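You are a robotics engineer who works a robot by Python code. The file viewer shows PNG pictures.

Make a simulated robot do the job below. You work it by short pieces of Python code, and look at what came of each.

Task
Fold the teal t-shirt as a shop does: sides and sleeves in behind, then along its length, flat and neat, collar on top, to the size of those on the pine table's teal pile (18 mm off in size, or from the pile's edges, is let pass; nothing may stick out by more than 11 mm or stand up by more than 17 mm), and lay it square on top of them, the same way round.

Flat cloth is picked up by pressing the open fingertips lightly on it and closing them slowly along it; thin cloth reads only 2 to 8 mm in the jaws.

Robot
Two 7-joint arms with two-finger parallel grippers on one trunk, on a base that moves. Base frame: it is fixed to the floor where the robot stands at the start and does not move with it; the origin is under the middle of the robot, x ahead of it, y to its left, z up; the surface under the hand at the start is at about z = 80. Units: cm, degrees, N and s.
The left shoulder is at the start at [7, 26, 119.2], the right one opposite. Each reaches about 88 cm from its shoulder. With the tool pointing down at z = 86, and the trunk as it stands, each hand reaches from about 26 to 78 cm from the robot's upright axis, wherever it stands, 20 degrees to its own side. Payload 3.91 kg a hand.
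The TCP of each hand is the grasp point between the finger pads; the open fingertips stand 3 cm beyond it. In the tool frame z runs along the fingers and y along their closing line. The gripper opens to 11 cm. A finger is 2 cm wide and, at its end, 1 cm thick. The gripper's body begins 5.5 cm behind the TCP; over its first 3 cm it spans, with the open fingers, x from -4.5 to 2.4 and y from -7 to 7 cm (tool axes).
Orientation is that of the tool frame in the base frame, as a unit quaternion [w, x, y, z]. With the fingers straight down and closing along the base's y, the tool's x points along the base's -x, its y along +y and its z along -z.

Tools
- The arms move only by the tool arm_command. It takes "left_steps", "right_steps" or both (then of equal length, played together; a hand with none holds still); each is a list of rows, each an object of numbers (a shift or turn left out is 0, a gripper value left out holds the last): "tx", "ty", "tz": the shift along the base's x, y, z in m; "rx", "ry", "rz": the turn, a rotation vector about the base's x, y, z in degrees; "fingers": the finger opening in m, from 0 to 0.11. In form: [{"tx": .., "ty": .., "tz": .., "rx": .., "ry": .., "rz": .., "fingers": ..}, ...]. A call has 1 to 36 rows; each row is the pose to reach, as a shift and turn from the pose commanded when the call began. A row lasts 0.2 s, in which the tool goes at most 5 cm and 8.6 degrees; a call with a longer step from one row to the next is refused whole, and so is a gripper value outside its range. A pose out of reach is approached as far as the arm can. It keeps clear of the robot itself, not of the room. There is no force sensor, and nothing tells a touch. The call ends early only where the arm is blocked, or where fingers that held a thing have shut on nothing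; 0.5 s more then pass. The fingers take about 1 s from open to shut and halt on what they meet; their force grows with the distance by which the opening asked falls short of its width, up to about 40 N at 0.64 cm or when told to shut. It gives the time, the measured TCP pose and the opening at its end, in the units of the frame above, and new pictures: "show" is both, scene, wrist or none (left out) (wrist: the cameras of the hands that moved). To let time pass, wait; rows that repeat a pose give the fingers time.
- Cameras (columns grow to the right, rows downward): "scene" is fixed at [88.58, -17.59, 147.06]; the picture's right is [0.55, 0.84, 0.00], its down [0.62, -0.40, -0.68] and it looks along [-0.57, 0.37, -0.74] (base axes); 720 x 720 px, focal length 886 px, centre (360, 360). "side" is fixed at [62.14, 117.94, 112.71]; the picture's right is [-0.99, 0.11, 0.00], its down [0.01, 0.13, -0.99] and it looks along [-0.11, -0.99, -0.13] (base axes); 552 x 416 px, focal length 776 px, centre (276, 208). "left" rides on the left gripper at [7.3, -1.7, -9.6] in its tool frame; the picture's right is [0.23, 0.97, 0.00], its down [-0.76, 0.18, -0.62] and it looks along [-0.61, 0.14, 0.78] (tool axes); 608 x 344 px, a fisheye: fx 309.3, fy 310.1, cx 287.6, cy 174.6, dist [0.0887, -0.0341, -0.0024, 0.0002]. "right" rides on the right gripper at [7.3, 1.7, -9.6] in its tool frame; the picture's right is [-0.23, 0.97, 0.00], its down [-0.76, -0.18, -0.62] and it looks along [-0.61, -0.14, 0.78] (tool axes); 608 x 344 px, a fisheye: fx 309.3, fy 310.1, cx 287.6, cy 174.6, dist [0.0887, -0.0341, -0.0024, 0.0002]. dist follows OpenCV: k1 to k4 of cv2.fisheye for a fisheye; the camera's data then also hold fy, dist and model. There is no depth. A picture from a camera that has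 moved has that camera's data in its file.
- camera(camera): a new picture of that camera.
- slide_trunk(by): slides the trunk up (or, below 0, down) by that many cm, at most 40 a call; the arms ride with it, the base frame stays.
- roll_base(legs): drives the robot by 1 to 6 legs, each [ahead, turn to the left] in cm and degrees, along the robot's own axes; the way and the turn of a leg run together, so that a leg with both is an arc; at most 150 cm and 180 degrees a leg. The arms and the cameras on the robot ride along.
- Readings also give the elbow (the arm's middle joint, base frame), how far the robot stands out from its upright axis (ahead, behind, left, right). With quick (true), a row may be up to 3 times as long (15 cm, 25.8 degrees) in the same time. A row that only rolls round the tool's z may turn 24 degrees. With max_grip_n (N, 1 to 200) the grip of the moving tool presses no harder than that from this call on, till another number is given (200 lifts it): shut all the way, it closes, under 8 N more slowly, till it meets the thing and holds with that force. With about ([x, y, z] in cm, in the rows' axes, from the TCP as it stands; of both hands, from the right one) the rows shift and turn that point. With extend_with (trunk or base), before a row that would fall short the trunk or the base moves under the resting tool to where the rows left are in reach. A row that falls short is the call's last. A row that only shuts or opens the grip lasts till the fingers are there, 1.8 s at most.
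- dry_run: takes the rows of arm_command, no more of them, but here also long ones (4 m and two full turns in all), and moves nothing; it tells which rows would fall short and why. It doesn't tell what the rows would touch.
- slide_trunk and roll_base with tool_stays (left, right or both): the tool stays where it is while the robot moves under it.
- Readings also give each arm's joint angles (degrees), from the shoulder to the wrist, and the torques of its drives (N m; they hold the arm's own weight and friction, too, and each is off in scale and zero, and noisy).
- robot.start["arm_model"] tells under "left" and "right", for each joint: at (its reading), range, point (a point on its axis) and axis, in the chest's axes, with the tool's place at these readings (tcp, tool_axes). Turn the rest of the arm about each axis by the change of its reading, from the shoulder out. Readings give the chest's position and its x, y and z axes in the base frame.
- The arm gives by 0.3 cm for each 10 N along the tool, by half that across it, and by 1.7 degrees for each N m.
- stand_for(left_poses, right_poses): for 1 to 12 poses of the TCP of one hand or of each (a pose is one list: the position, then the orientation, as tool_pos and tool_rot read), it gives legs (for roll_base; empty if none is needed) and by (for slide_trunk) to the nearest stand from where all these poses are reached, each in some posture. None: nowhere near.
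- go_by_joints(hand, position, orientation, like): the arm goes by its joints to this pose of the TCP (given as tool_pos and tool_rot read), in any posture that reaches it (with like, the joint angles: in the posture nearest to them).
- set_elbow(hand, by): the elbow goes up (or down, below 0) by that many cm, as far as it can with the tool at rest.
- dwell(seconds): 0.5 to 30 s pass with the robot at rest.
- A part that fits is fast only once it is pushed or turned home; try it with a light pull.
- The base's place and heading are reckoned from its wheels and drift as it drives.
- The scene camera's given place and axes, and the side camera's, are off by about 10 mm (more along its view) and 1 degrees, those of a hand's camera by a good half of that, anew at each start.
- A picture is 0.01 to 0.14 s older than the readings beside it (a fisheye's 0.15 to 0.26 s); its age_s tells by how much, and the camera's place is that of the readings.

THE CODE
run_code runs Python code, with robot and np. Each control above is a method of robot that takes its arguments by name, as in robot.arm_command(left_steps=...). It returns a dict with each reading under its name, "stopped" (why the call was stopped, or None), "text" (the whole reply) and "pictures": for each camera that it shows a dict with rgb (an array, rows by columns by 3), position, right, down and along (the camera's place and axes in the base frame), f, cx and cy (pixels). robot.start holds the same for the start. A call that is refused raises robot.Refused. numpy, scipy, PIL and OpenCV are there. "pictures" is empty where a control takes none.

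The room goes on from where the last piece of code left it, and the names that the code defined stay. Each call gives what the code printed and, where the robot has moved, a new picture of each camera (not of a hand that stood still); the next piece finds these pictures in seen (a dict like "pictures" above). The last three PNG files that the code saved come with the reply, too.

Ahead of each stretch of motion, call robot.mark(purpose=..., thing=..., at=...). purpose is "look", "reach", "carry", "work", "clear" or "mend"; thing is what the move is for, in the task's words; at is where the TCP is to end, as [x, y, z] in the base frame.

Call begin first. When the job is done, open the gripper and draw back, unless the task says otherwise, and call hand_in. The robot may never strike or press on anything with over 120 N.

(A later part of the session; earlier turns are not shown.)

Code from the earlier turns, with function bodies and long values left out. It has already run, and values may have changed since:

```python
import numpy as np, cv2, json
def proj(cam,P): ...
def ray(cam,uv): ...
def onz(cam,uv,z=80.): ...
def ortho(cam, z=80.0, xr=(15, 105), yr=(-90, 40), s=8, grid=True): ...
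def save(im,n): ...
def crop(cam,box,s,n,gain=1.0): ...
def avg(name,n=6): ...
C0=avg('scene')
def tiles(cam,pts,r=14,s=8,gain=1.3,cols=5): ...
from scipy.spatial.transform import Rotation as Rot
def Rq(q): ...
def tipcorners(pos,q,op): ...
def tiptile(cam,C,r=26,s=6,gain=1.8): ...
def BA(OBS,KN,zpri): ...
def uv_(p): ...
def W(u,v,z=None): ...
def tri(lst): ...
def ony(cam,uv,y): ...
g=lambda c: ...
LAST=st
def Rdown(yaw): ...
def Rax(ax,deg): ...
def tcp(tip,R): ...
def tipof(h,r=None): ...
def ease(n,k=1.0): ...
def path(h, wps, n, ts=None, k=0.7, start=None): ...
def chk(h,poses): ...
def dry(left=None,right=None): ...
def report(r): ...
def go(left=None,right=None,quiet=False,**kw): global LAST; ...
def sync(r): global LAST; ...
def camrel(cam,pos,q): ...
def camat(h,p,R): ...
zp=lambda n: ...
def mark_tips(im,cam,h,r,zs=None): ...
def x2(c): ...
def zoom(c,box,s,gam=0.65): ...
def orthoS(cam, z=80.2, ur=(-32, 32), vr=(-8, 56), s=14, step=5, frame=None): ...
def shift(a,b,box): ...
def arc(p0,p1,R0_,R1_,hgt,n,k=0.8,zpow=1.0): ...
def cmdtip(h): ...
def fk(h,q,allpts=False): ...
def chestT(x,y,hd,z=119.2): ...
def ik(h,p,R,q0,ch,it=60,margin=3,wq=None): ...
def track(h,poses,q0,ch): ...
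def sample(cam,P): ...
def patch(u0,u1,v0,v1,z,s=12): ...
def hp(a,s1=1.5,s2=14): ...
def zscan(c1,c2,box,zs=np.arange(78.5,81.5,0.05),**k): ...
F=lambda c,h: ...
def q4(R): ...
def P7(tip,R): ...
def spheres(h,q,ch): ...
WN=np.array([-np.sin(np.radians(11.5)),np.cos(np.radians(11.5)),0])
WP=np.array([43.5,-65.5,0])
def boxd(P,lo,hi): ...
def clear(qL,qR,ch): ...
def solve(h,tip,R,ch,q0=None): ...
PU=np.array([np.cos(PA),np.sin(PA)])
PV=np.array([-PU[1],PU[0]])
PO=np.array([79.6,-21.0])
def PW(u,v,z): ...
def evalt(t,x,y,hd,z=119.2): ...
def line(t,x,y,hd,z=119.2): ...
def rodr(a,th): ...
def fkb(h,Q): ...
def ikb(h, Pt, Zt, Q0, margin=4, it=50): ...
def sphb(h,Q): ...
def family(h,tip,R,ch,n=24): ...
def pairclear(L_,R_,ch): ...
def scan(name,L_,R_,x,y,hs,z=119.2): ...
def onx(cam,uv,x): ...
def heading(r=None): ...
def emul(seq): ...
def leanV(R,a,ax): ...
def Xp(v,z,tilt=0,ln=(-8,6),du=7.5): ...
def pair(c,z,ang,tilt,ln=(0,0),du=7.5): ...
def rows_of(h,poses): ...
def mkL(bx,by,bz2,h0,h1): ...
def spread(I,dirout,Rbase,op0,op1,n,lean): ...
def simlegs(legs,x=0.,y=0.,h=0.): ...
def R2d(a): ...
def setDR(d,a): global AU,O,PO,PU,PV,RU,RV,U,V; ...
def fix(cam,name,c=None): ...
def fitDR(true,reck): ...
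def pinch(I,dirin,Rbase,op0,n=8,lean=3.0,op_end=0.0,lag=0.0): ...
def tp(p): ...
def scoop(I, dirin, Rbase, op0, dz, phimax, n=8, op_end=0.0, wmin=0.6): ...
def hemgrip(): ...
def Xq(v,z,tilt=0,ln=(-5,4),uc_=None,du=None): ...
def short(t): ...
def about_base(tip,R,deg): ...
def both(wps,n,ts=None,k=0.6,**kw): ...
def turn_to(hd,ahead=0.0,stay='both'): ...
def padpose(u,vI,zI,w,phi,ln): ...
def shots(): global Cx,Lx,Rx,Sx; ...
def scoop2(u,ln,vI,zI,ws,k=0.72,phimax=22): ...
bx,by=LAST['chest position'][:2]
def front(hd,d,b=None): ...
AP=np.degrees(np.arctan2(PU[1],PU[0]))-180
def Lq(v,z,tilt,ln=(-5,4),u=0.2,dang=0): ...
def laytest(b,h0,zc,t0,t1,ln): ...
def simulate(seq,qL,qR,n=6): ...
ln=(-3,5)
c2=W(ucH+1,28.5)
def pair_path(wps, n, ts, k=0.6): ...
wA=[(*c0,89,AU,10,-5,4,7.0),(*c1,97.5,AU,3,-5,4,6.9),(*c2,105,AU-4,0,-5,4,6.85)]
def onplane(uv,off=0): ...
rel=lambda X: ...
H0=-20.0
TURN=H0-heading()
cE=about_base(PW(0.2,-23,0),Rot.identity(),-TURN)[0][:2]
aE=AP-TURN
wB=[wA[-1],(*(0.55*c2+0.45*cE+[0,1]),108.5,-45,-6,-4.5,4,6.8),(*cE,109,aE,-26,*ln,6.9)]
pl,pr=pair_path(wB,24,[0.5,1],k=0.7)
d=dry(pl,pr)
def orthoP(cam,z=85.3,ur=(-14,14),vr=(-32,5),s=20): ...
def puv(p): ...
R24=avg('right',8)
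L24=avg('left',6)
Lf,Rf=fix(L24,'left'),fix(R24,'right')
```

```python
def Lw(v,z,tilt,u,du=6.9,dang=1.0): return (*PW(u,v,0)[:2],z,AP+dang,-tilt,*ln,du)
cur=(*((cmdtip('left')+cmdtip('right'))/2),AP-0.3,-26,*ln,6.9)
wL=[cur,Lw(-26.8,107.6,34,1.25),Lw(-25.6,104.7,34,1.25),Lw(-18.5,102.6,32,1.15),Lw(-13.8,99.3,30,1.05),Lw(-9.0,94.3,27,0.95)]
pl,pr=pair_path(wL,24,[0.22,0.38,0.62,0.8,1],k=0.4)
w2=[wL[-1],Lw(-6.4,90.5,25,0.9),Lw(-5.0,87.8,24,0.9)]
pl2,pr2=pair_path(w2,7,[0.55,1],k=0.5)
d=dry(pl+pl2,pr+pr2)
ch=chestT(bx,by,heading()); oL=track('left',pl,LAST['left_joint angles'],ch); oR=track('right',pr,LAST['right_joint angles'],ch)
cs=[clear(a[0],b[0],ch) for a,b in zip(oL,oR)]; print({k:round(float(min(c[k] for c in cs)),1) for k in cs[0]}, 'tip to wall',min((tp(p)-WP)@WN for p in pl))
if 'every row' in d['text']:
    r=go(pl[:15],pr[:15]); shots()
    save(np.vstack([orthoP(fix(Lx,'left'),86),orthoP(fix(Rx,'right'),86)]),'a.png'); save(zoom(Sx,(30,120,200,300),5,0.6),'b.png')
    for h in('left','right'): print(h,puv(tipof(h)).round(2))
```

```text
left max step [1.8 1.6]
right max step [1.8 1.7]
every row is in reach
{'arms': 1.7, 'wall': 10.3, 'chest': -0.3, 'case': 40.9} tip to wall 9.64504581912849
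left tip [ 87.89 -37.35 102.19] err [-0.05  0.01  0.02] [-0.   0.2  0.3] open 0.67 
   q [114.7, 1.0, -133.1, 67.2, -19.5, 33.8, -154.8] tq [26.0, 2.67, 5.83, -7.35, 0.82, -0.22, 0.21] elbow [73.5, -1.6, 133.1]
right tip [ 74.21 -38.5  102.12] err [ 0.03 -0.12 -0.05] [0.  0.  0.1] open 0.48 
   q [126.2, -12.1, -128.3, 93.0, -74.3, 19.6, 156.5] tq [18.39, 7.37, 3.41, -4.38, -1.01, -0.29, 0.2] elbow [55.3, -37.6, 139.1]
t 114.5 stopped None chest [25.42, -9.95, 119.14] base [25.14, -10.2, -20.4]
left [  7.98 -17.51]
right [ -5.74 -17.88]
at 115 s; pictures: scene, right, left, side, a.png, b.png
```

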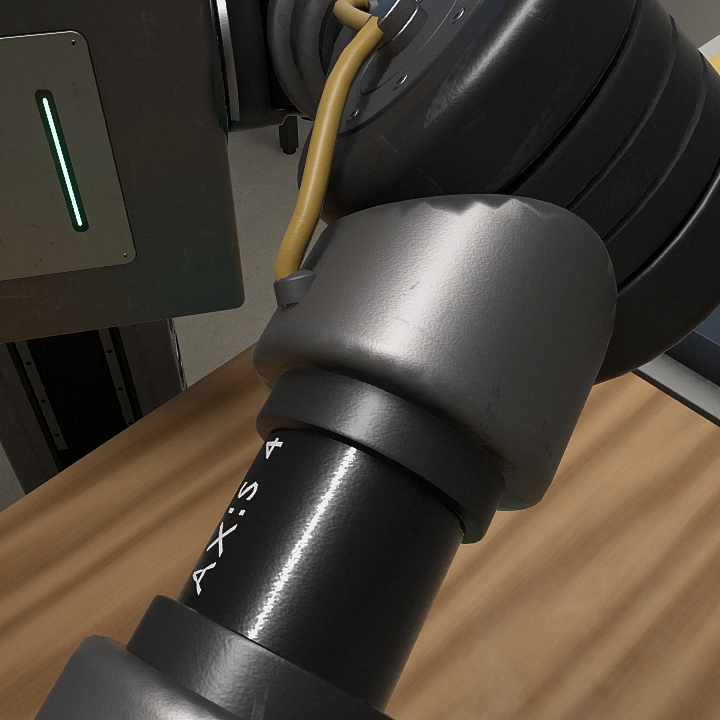

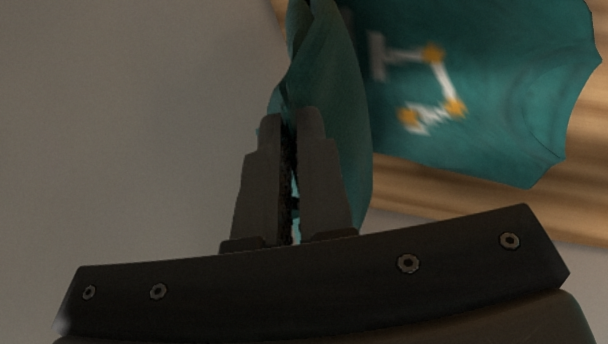

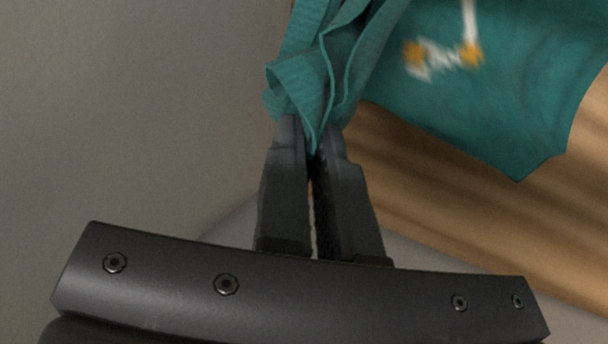

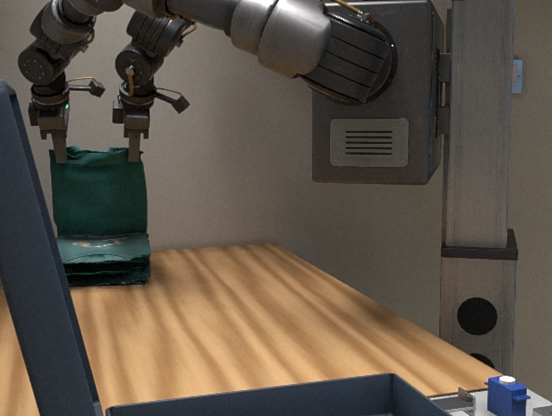

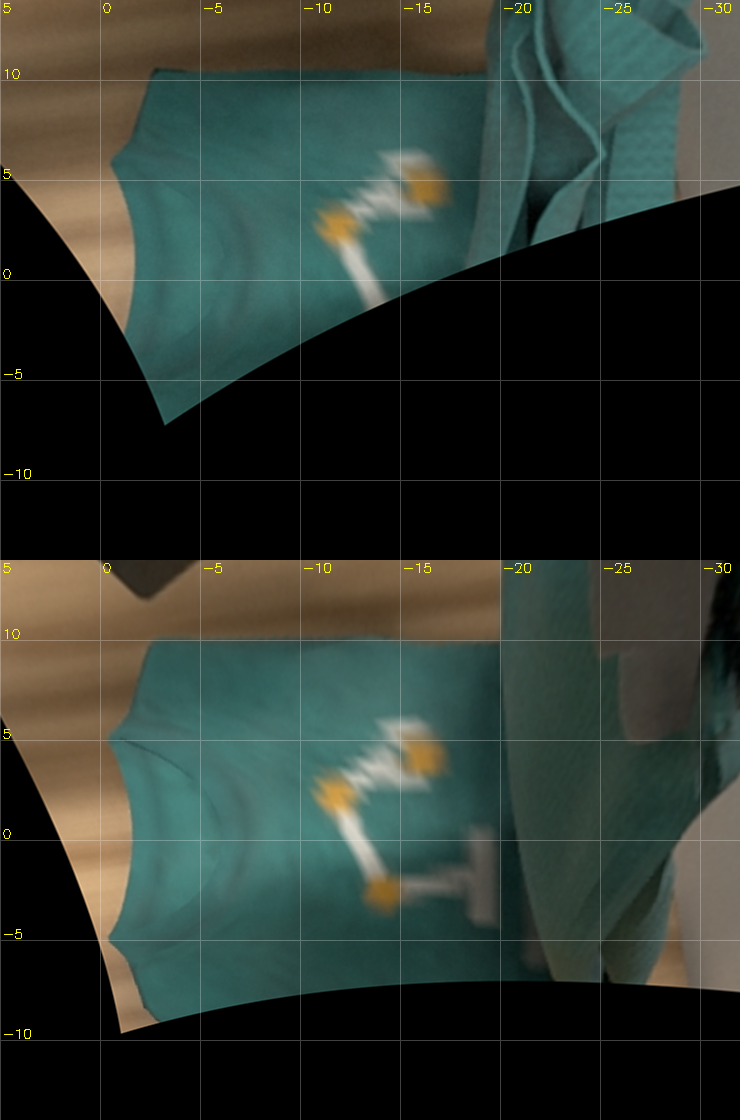

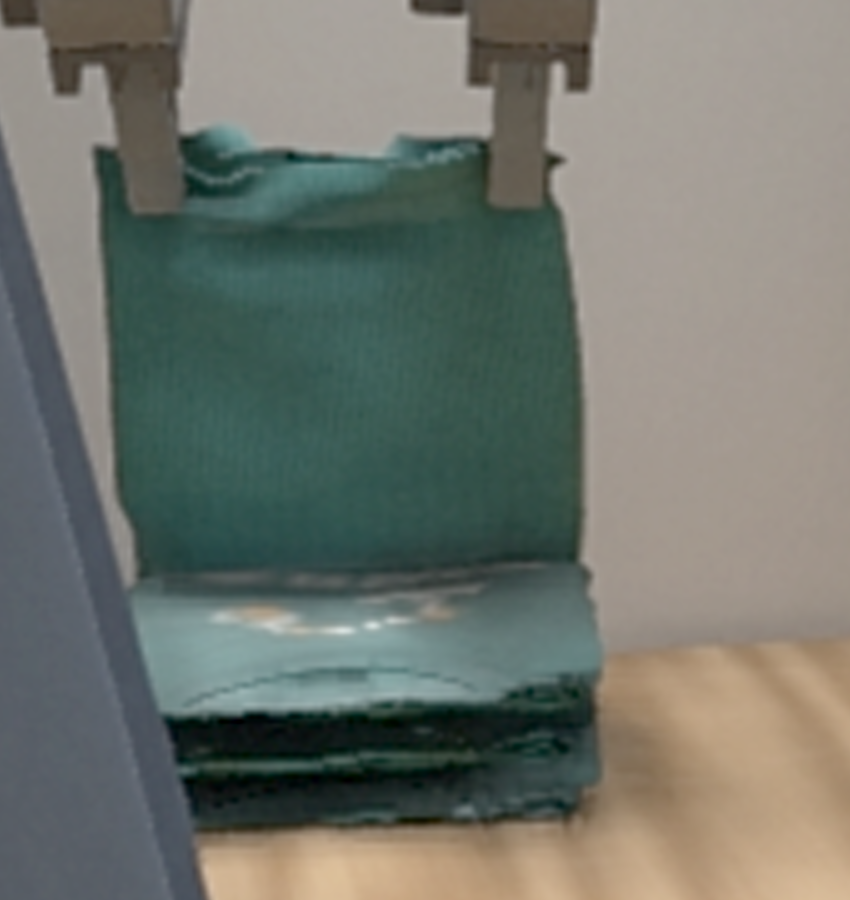

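```python
r=go(pl[15:],pr[15:]); shots()
save(np.vstack([orthoP(fix(Lx,'left'),86.5),orthoP(fix(Rx,'right'),86.5)]),'a.png'); save(zoom(Sx,(30,160,200,300),6,0.6),'b.png')
save(zoom(Rx,(150,0,450,170),4,0.6),'c.png')
for h in('left','right'): print(h,puv(tipof(h)).round(2))
```

```text
left tip [ 87.17 -28.87  94.26] err [-0.11 -0.13 -0.03] [ 0.3 -0.1  0. ] open 0.67 
   q [113.0, 8.6, -137.9, 81.2, -18.9, 24.7, -159.2] tq [24.59, 1.86, 5.86, -5.18, 0.74, -0.07, 0.2] elbow [75.6, 3.2, 131.7]
right tip [ 73.47 -29.88  94.26] err [-0.05 -0.12 -0.04] [ 0.  -0.2  0.2] open 0.48 
   q [117.6, -20.4, -126.0, 89.2, -72.0, 17.3, 165.7] tq [17.61, 6.86, 3.83, -3.35, -0.89, -0.12, 0.17] elbow [57.91, -33.0, 133.5]
t 117.9 stopped None chest [25.42, -9.95, 119.08] base [25.14, -10.2, -20.4]
left [ 7.74 -9.  ]
right [-5.99 -9.23]
at 118 s; pictures: scene, right, left, side, a.png, b.png, c.png
```

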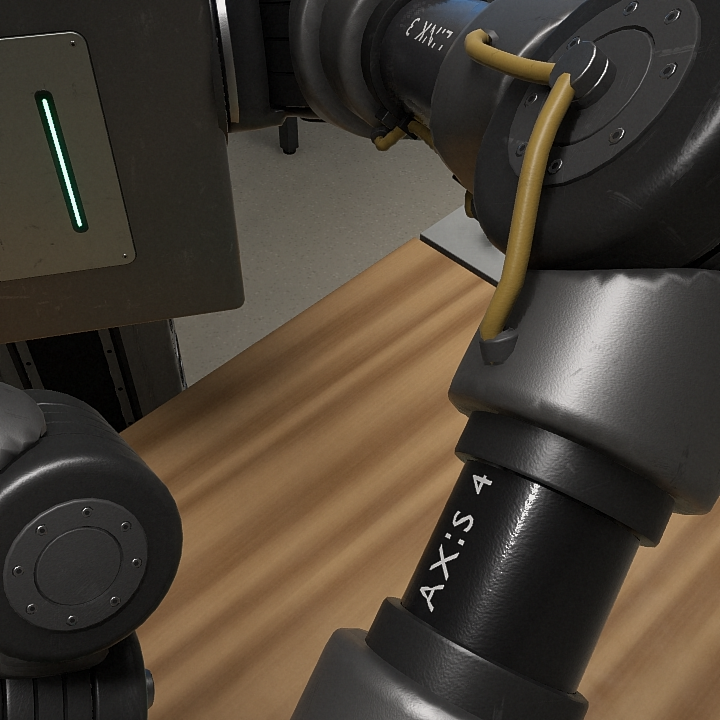

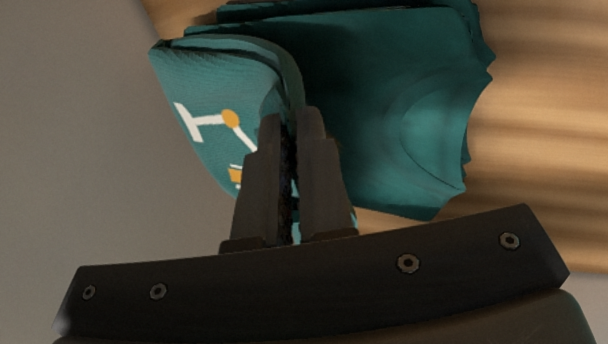

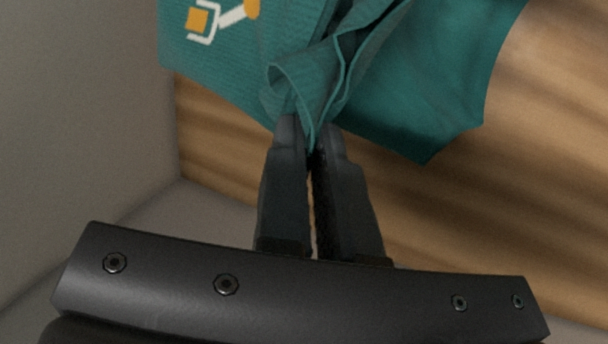

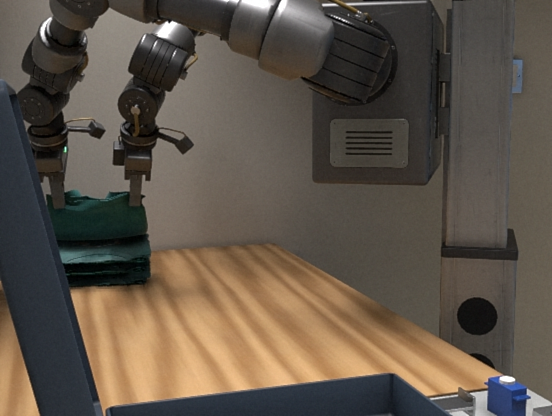

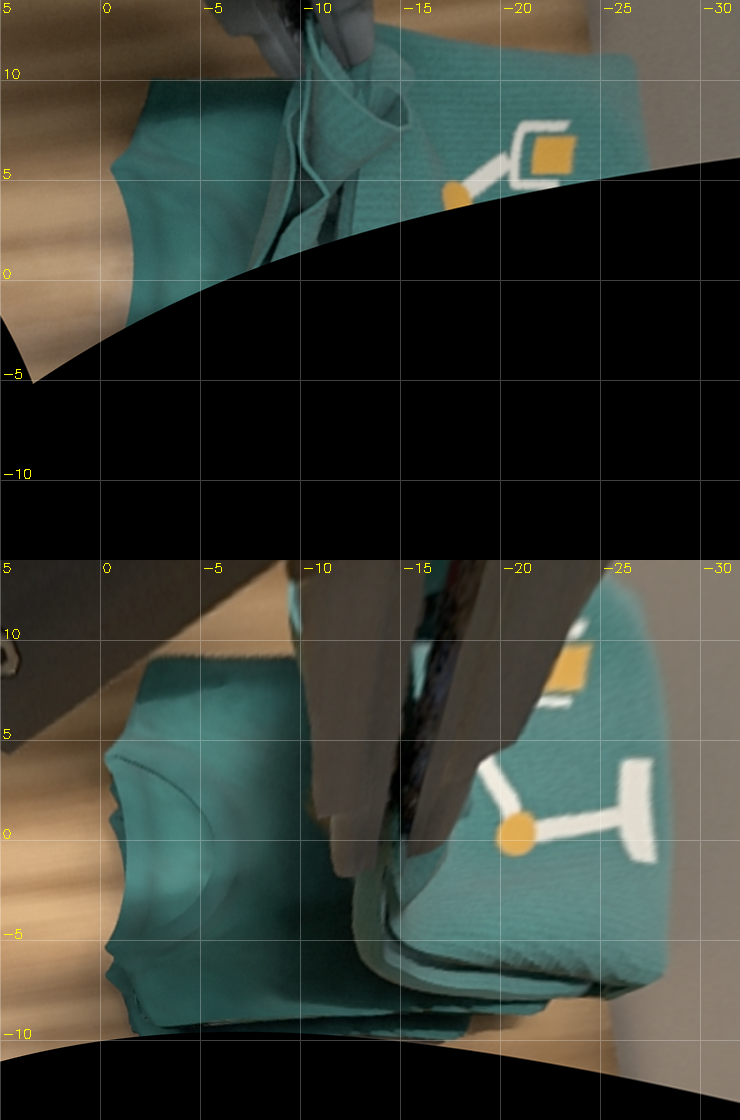

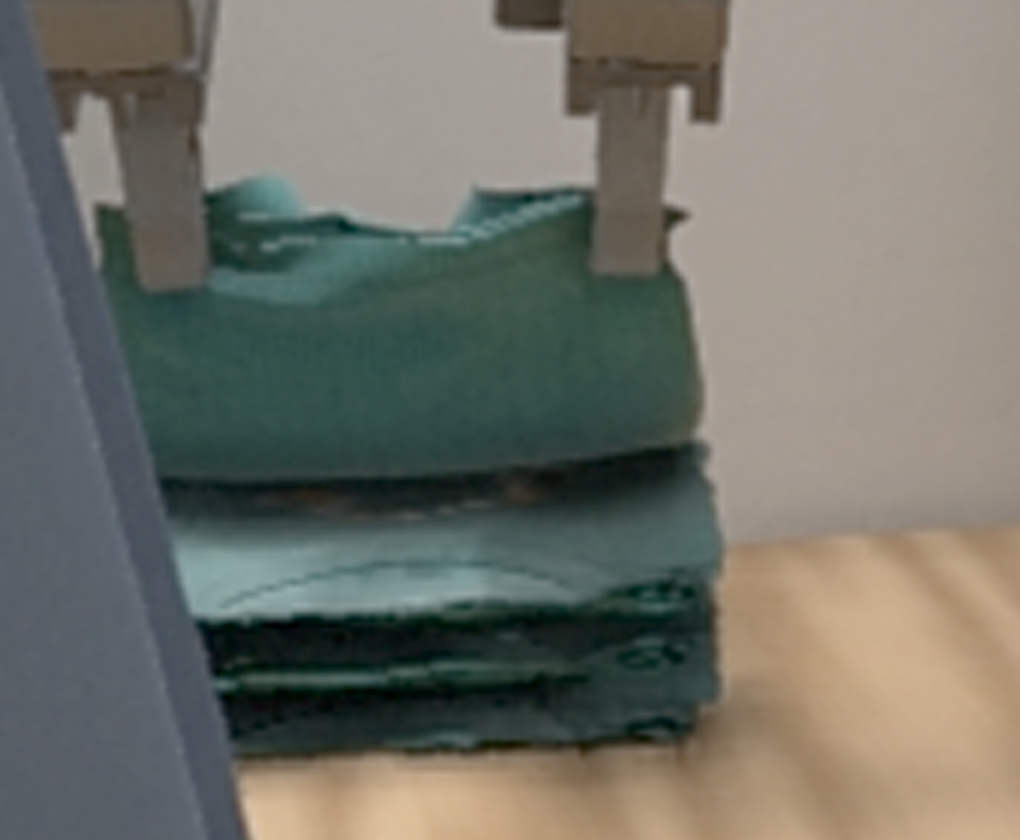

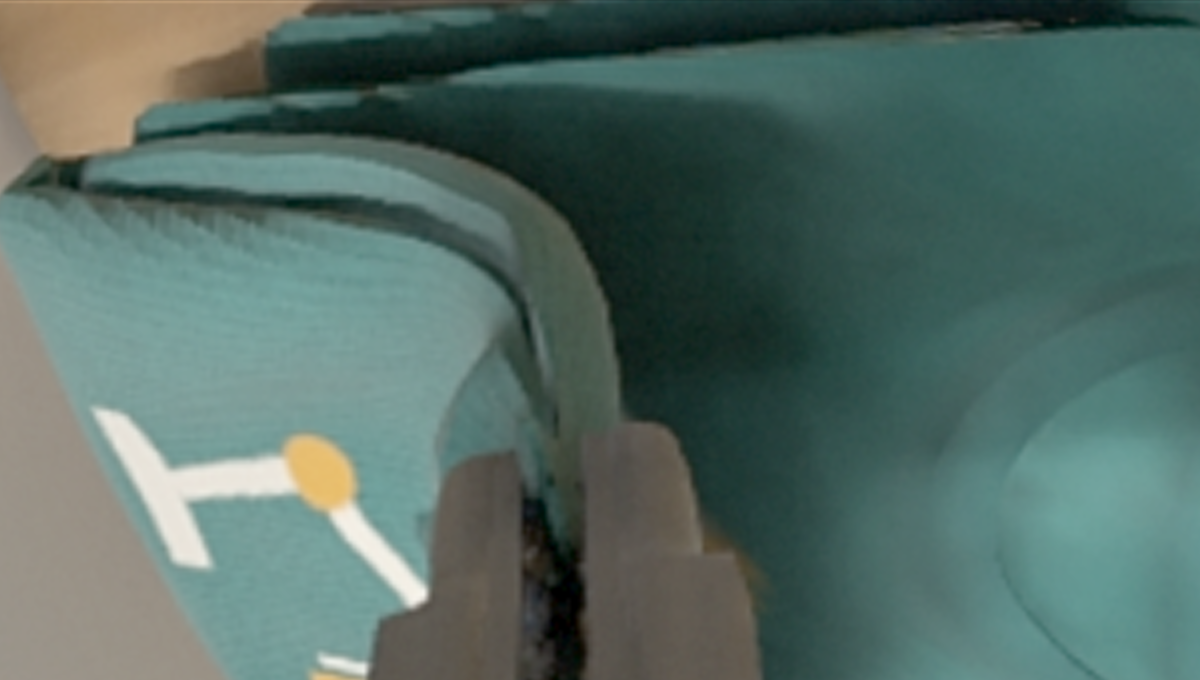

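```python
print(len(pl2), len(pr2))
for p in pl2: print(np.round(puv(tp(p)),2), p[2])
shots()
save(orthoP(fix(Lx,'left'),86.5),'a.png')
save(orthoP(fix(Rx,'right'),86.5),'b.png')
save(zoom(Sx,(30,160,200,300),5,0.8),'c.png')
```

```text
7 7
[ 7.84 -8.35] None
[ 7.82 -7.63] None
[ 7.81 -6.85] None
[ 7.8  -6.13] None
[ 7.8  -5.54] None
[ 7.8  -5.13] None
[ 7.8  -4.88] None
at 118 s; pictures: a.png, b.png, c.png
```

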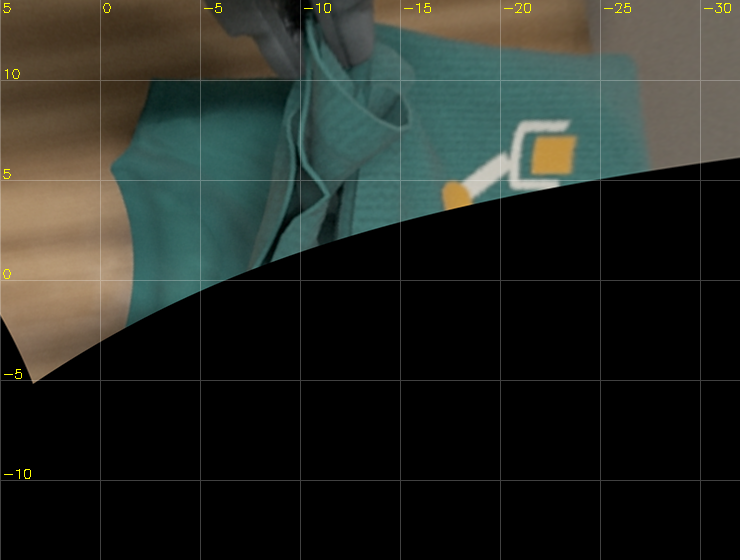

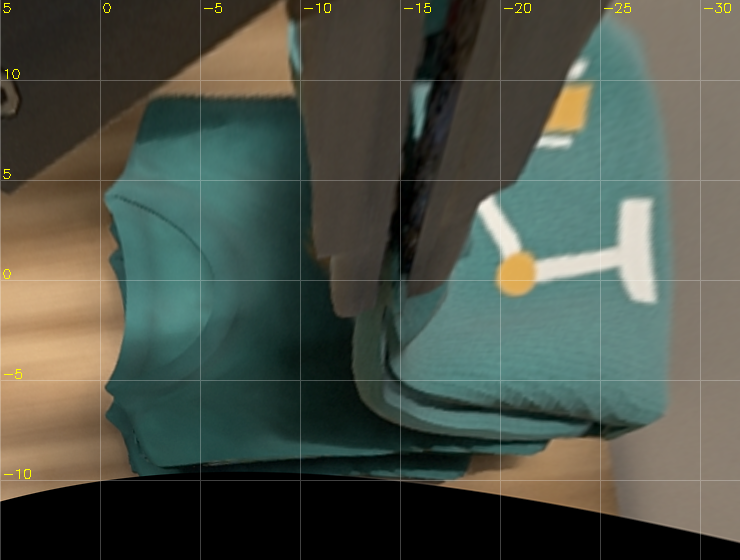

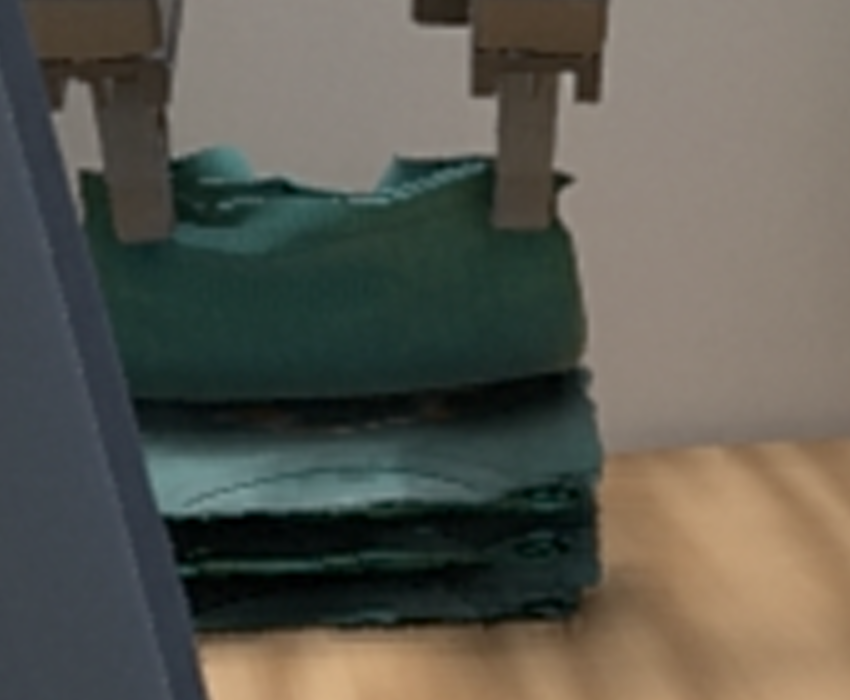

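```python
robot.mark(purpose="carry",thing="teal t-shirt",at=[float(x) for x in pr2[-1][0]])
r=go(pl2,pr2)
shots()
save(orthoP(fix(Lx,'left'),87.5),'a.png')
save(orthoP(fix(Rx,'right'),87.5),'b.png')
save(zoom(Sx,(30,160,200,300),5,0.8),'c.png')
print(puv(tipof('left')),tipof('left'),puv(tipof('right')),tipof('right'))
```

```text
left tip [ 86.91 -24.8   87.84] err [-0.08 -0.04  0.04] [-0.   0.   0.1] open 0.71 
   q [107.6, 11.6, -139.4, 83.6, -20.0, 19.7, -163.8] tq [22.4, 1.49, 5.25, -4.05, 0.26, 0.15, 0.2] elbow [77.1, 4.8, 128.3]
right tip [ 73.13 -25.87  87.89] err [-0.1  -0.08  0.08] [-0.4  0.1  0.2] open 0.5 
   q [107.1, -23.8, -124.7, 82.7, -74.2, 11.5, 166.7] tq [16.35, 4.37, 4.39, -2.66, -0.29, 0.12, 0.2] elbow [59.7, -31.4, 127.4]
t 119.8 stopped None chest [25.4, -9.91, 119.18] base [25.14, -10.2, -20.4]
[ 7.71600692 -4.92147422] [ 86.91458309 -24.79915729  87.84414675] [-6.10526798 -5.21138385] [ 73.13178451 -25.8697416   87.8873592 ]
at 120 s; pictures: scene, right, left, side, a.png, b.png, c.png
```

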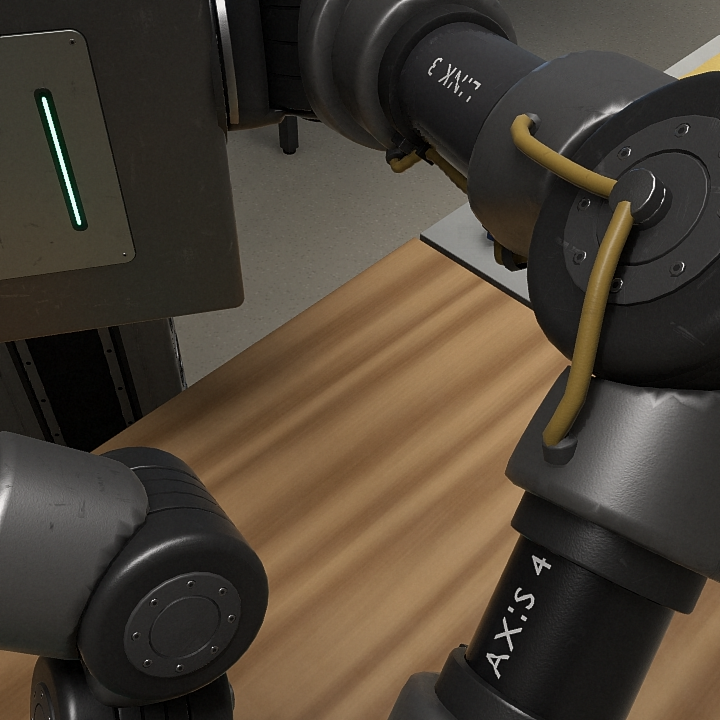

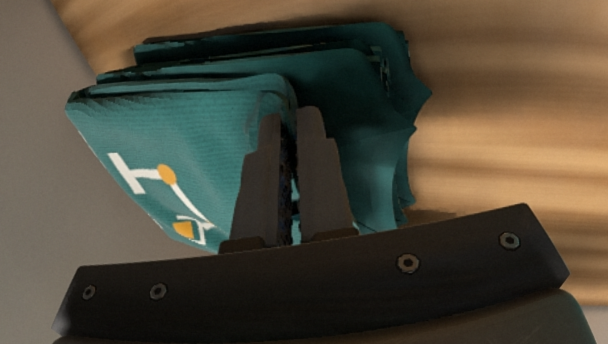

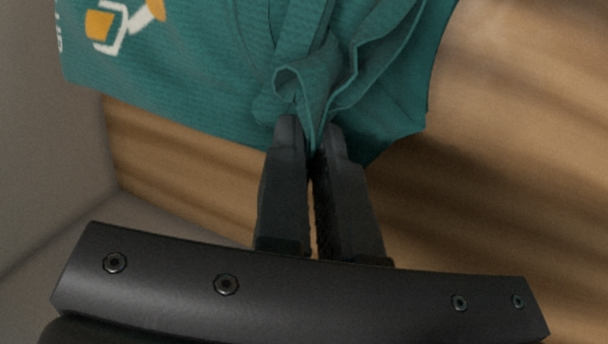

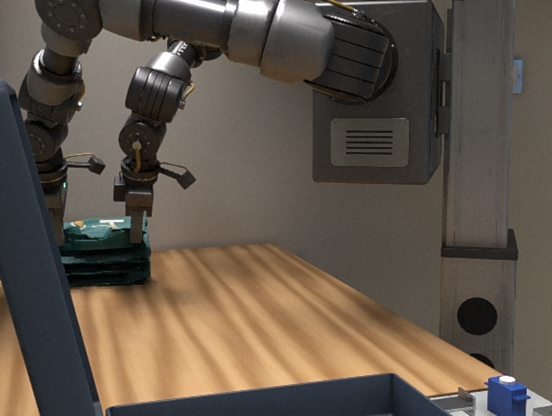

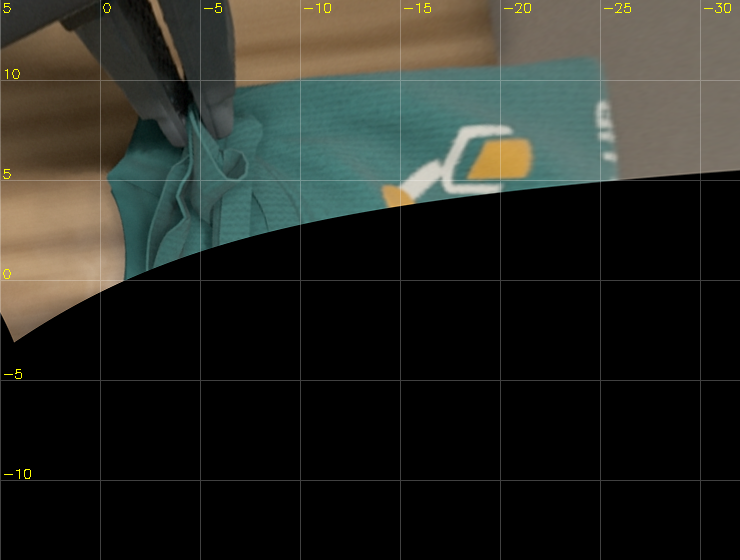

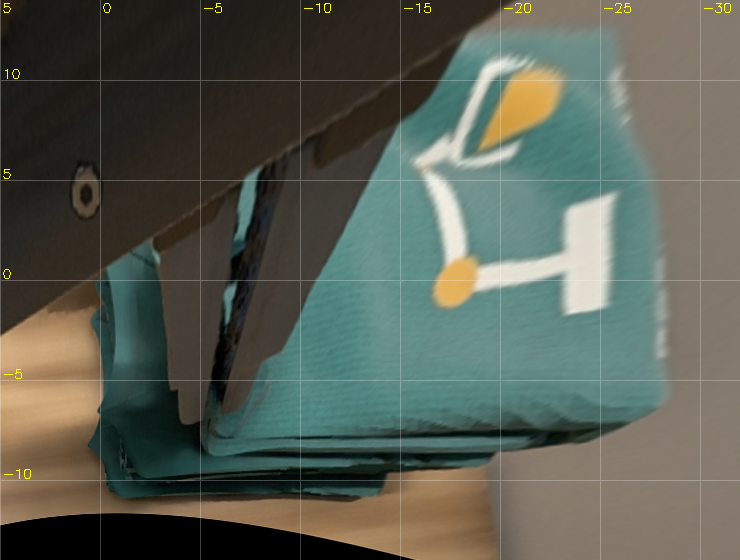

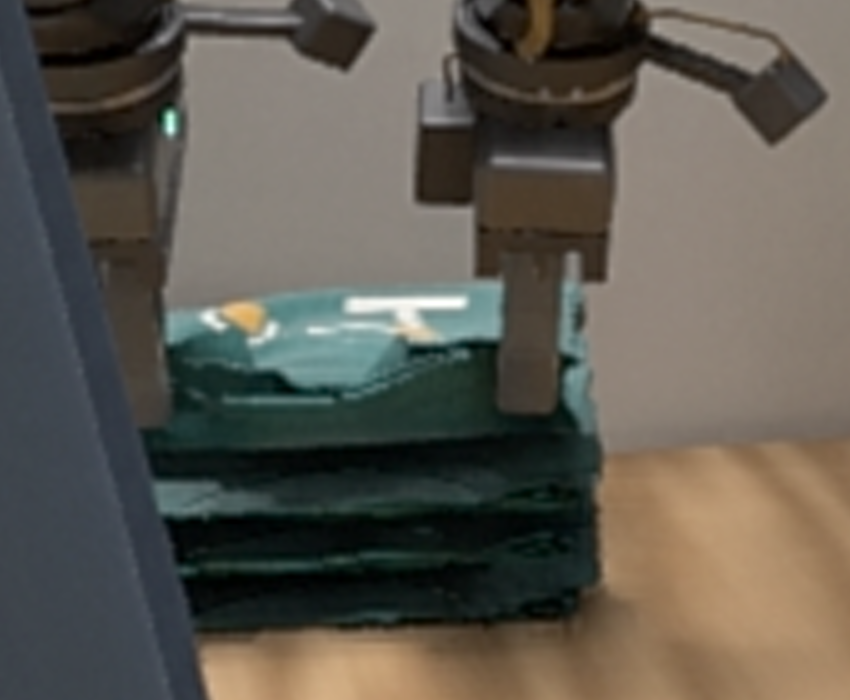

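```python
save(zoom(Rx,(50,10,330,270),4,0.7),'a.png')
save(zoom(Lx,(40,0,460,200),3,0.7),'b.png')
save(zoom(Sx,(50,205,160,295),9,0.7),'c.png')
```

```text
at 120 s; pictures: a.png, b.png, c.png
```

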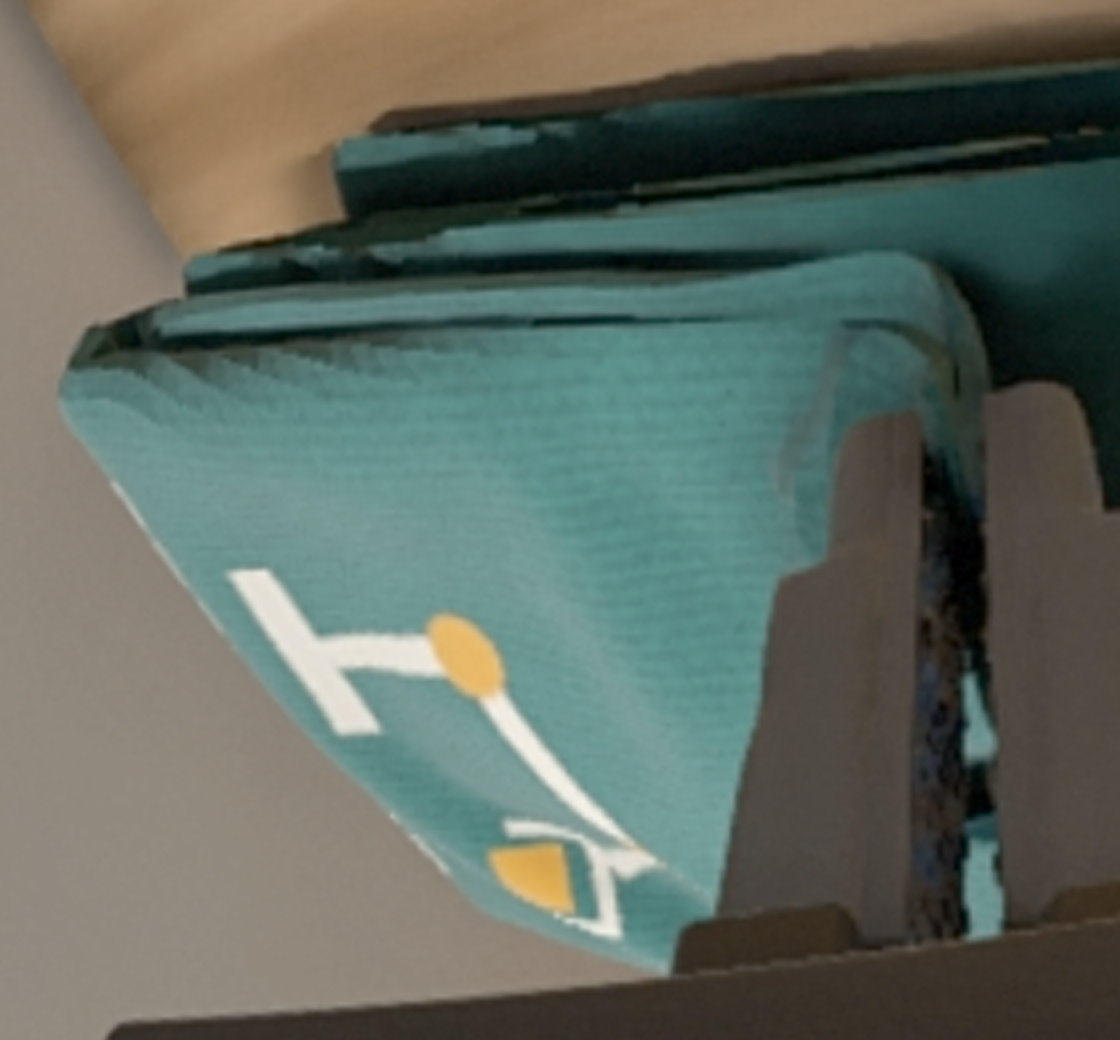

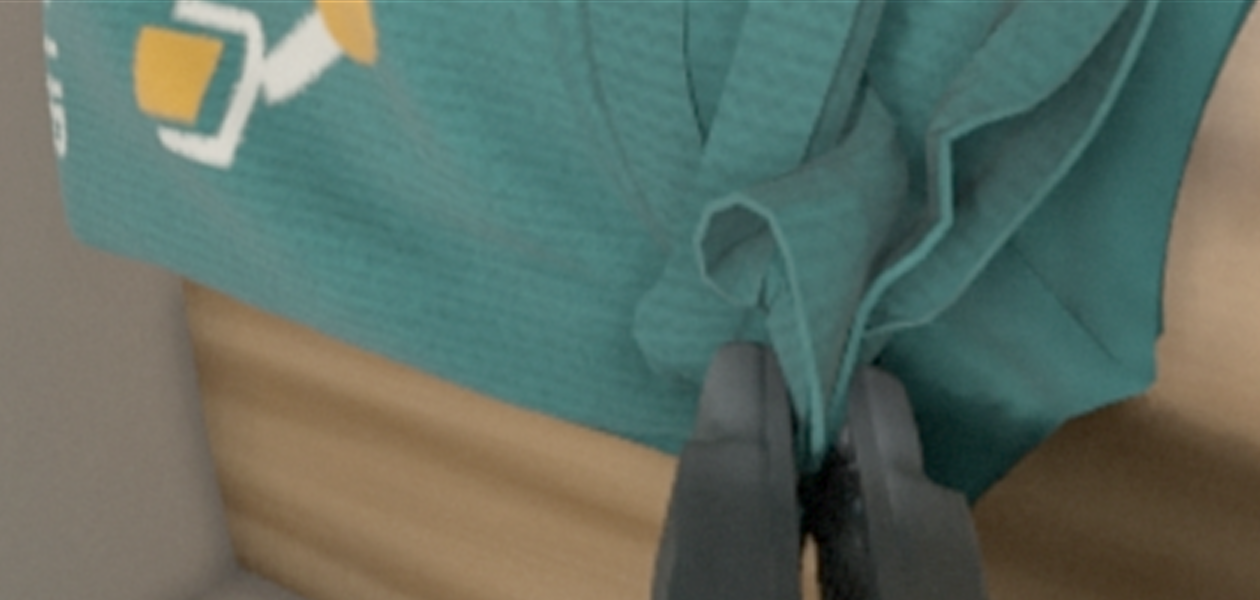

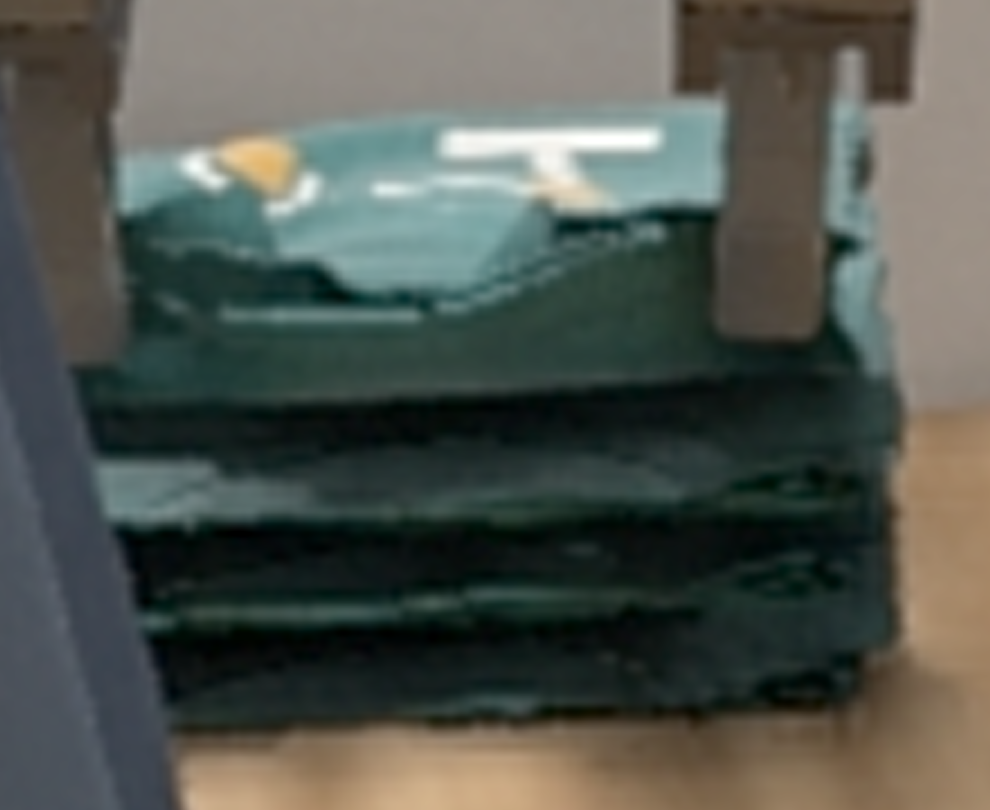

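```python
cR,cL,cS=fix(Rx,'right'),fix(Lx,'left'),fix(Sx,'side')
R_=lambda x,y:np.array([50+x/4,10+y/4]); L_=lambda x,y:np.array([40+x/3,y/3]); S_=lambda x,y:np.array([50+x/9,205+y/9])
def T(name,lst):
    X,e=tri(lst); print(name,np.round(puv(X),2),round(X[2],2),e); return X
T('cube',[(cR,R_(537,875)),(cL,L_(175,75)),(cS,S_(262,163))])
T('cube RL',[(cR,R_(537,875)),(cL,L_(175,75))])
T('cube c1',[(cR,R_(490,848)),(cL,L_(142,27))])
T('cube c2',[(cR,R_(563,843)),(cL,L_(223,42))])
T('cube c3',[(cR,R_(575,912)),(cL,L_(197,124))])
T('O1',[(cR,R_(466,657)),(cS,S_(570,197))])
T('bar near',[(cR,R_(248,572)),(cS,S_(660,138))])
T('bar far',[(cR,R_(356,733)),(cS,S_(443,143))])
T('far corner',[(cR,R_(485,912)),(cL,L_(75,238))])
T('near corner',[(cR,R_(62,395)),(cS,S_(862,105))])
for z in (86,87,88,89,90):
    print(z,'near corner top',puv(onz(cR,R_(60,392),z)).round(2),'low',puv(onz(cR,R_(90,328),z)).round(2),'far',puv(onz(cL,L_(72,235),z)).round(2))
for z in (80.5,81,82,83,84,85): print(z,'p1',puv(onz(cR,R_(335,150),z)).round(2),'p2',puv(onz(cR,R_(187,265),z)).round(2))
```

```text
cube [  4.86 -17.4 ] 89.25 [array([0. , 0.4]), array([ 1.7, -8.4]), array([-2.2, -0.4])]
cube RL [  5.49 -18.  ] 88.92 [array([ 0.1, -0. ]), array([-0.1, -0. ])]
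cube c1 [  4.68 -18.92] 89.05 [array([-0.2,  0.1]), array([0.4, 0.1])]
cube c2 [  4.82 -17.3 ] 88.31 [array([-0.1,  0. ]), array([0.2, 0. ])]
cube c3 [  6.21 -17.05] 89.14 [array([ 0.5, -0.1]), array([-0.8, -0.2])]
O1 [ -2.22 -15.19] 88.74 [array([ 1.3, -3.2]), array([-0.6, -1. ])]
bar near [ -4.07 -19.46] 89.32 [array([ 1. , -2.5]), array([-0.5, -0.8])]
bar far [  0.74 -20.2 ] 89.2 [array([ 0.8, -1.6]), array([-0.3, -0.7])]
far corner [ 10.65 -23.64] 88.15 [array([ 0.5, -0.2]), array([-0.8, -0.1])]
near corner [ -8.51 -20.78] 89.8 [array([ 1.1, -3.9]), array([-0.9, -1. ])]
86 near corner top [ -5.34 -31.68] low [ -7.17 -27.73] far [ 12.27 -27.43]
87 near corner top [ -6.11 -28.97] low [ -7.78 -25.35] far [ 11.49 -25.68]
88 near corner top [ -6.87 -26.26] low [ -8.39 -22.97] far [ 10.7  -23.92]
89 near corner top [ -7.64 -23.55] low [ -9.  -20.6] far [  9.92 -22.17]
90 near corner top [ -8.4  -20.84] low [ -9.61 -18.22] far [  9.13 -20.42]
80.5 p1 [ -8.13 -23.62] p2 [ -5.64 -32.49]
81 p1 [ -8.31 -22.93] p2 [ -5.89 -31.54]
82 p1 [ -8.67 -21.53] p2 [ -6.4  -29.64]
83 p1 [ -9.04 -20.14] p2 [ -6.9  -27.74]
84 p1 [ -9.4  -18.75] p2 [ -7.41 -25.84]
85 p1 [ -9.76 -17.36] p2 [ -7.92 -23.93]
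at 120 s; pictures: none, as the robot has not moved
```

```python
pl3,pr3=pair_path([Lw(-5.0,87.8,24,0.9),Lw(-4.15,87.55,24,0.9)],4,[1.0])
d=dry(pl3,pr3)
if 'every row' in d['text']:
    robot.mark(purpose="carry",thing="teal t-shirt",at=[float(x) for x in pr3[-1][0]])
    r=go(pl3,pr3)
    shots()
    save(zoom(Rx,(50,10,450,270),3,0.7),'a.png')
    save(zoom(Lx,(40,0,460,200),3,0.7),'b.png')
    save(zoom(Sx,(50,205,160,295),9,0.7),'c.png')
    print(puv(tipof('left')),tipof('left'),puv(tipof('right')),tipof('right'))
```

```text
left max step [0.3 0. ]
right max step [0.3 0. ]
every row is in reach
left tip [ 86.78 -24.09  87.66] err [-0.16 -0.18  0.1 ] [-0.2  0.   0.1] open 0.74 
   q [107.7, 12.6, -139.7, 84.8, -19.7, 19.0, -164.3] tq [22.63, 2.23, 4.6, -3.89, -0.05, 0.21, 0.13] elbow [77.2, 5.5, 128.3]
right tip [ 73.13 -25.22  87.72] err [-0.06 -0.27  0.16] [-0.6 -0.1  0.2] open 0.5 
   q [104.5, -23.9, -121.5, 80.4, -78.6, 9.0, 165.1] tq [15.75, 3.31, 5.49, -2.0, 0.41, 0.23, 0.17] elbow [60.0, -31.4, 126.0]
t 121.3 stopped None chest [25.35, -9.95, 119.18] base [25.14, -10.2, -20.4]
[ 7.62625869 -4.2106128 ] [ 86.7848025  -24.09450439  87.65655013] [-6.07245821 -4.56248106] [ 73.12786775 -25.22002168  87.72274444]
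at 121 s; pictures: scene, right, left, side, a.png, b.png, c.png
```

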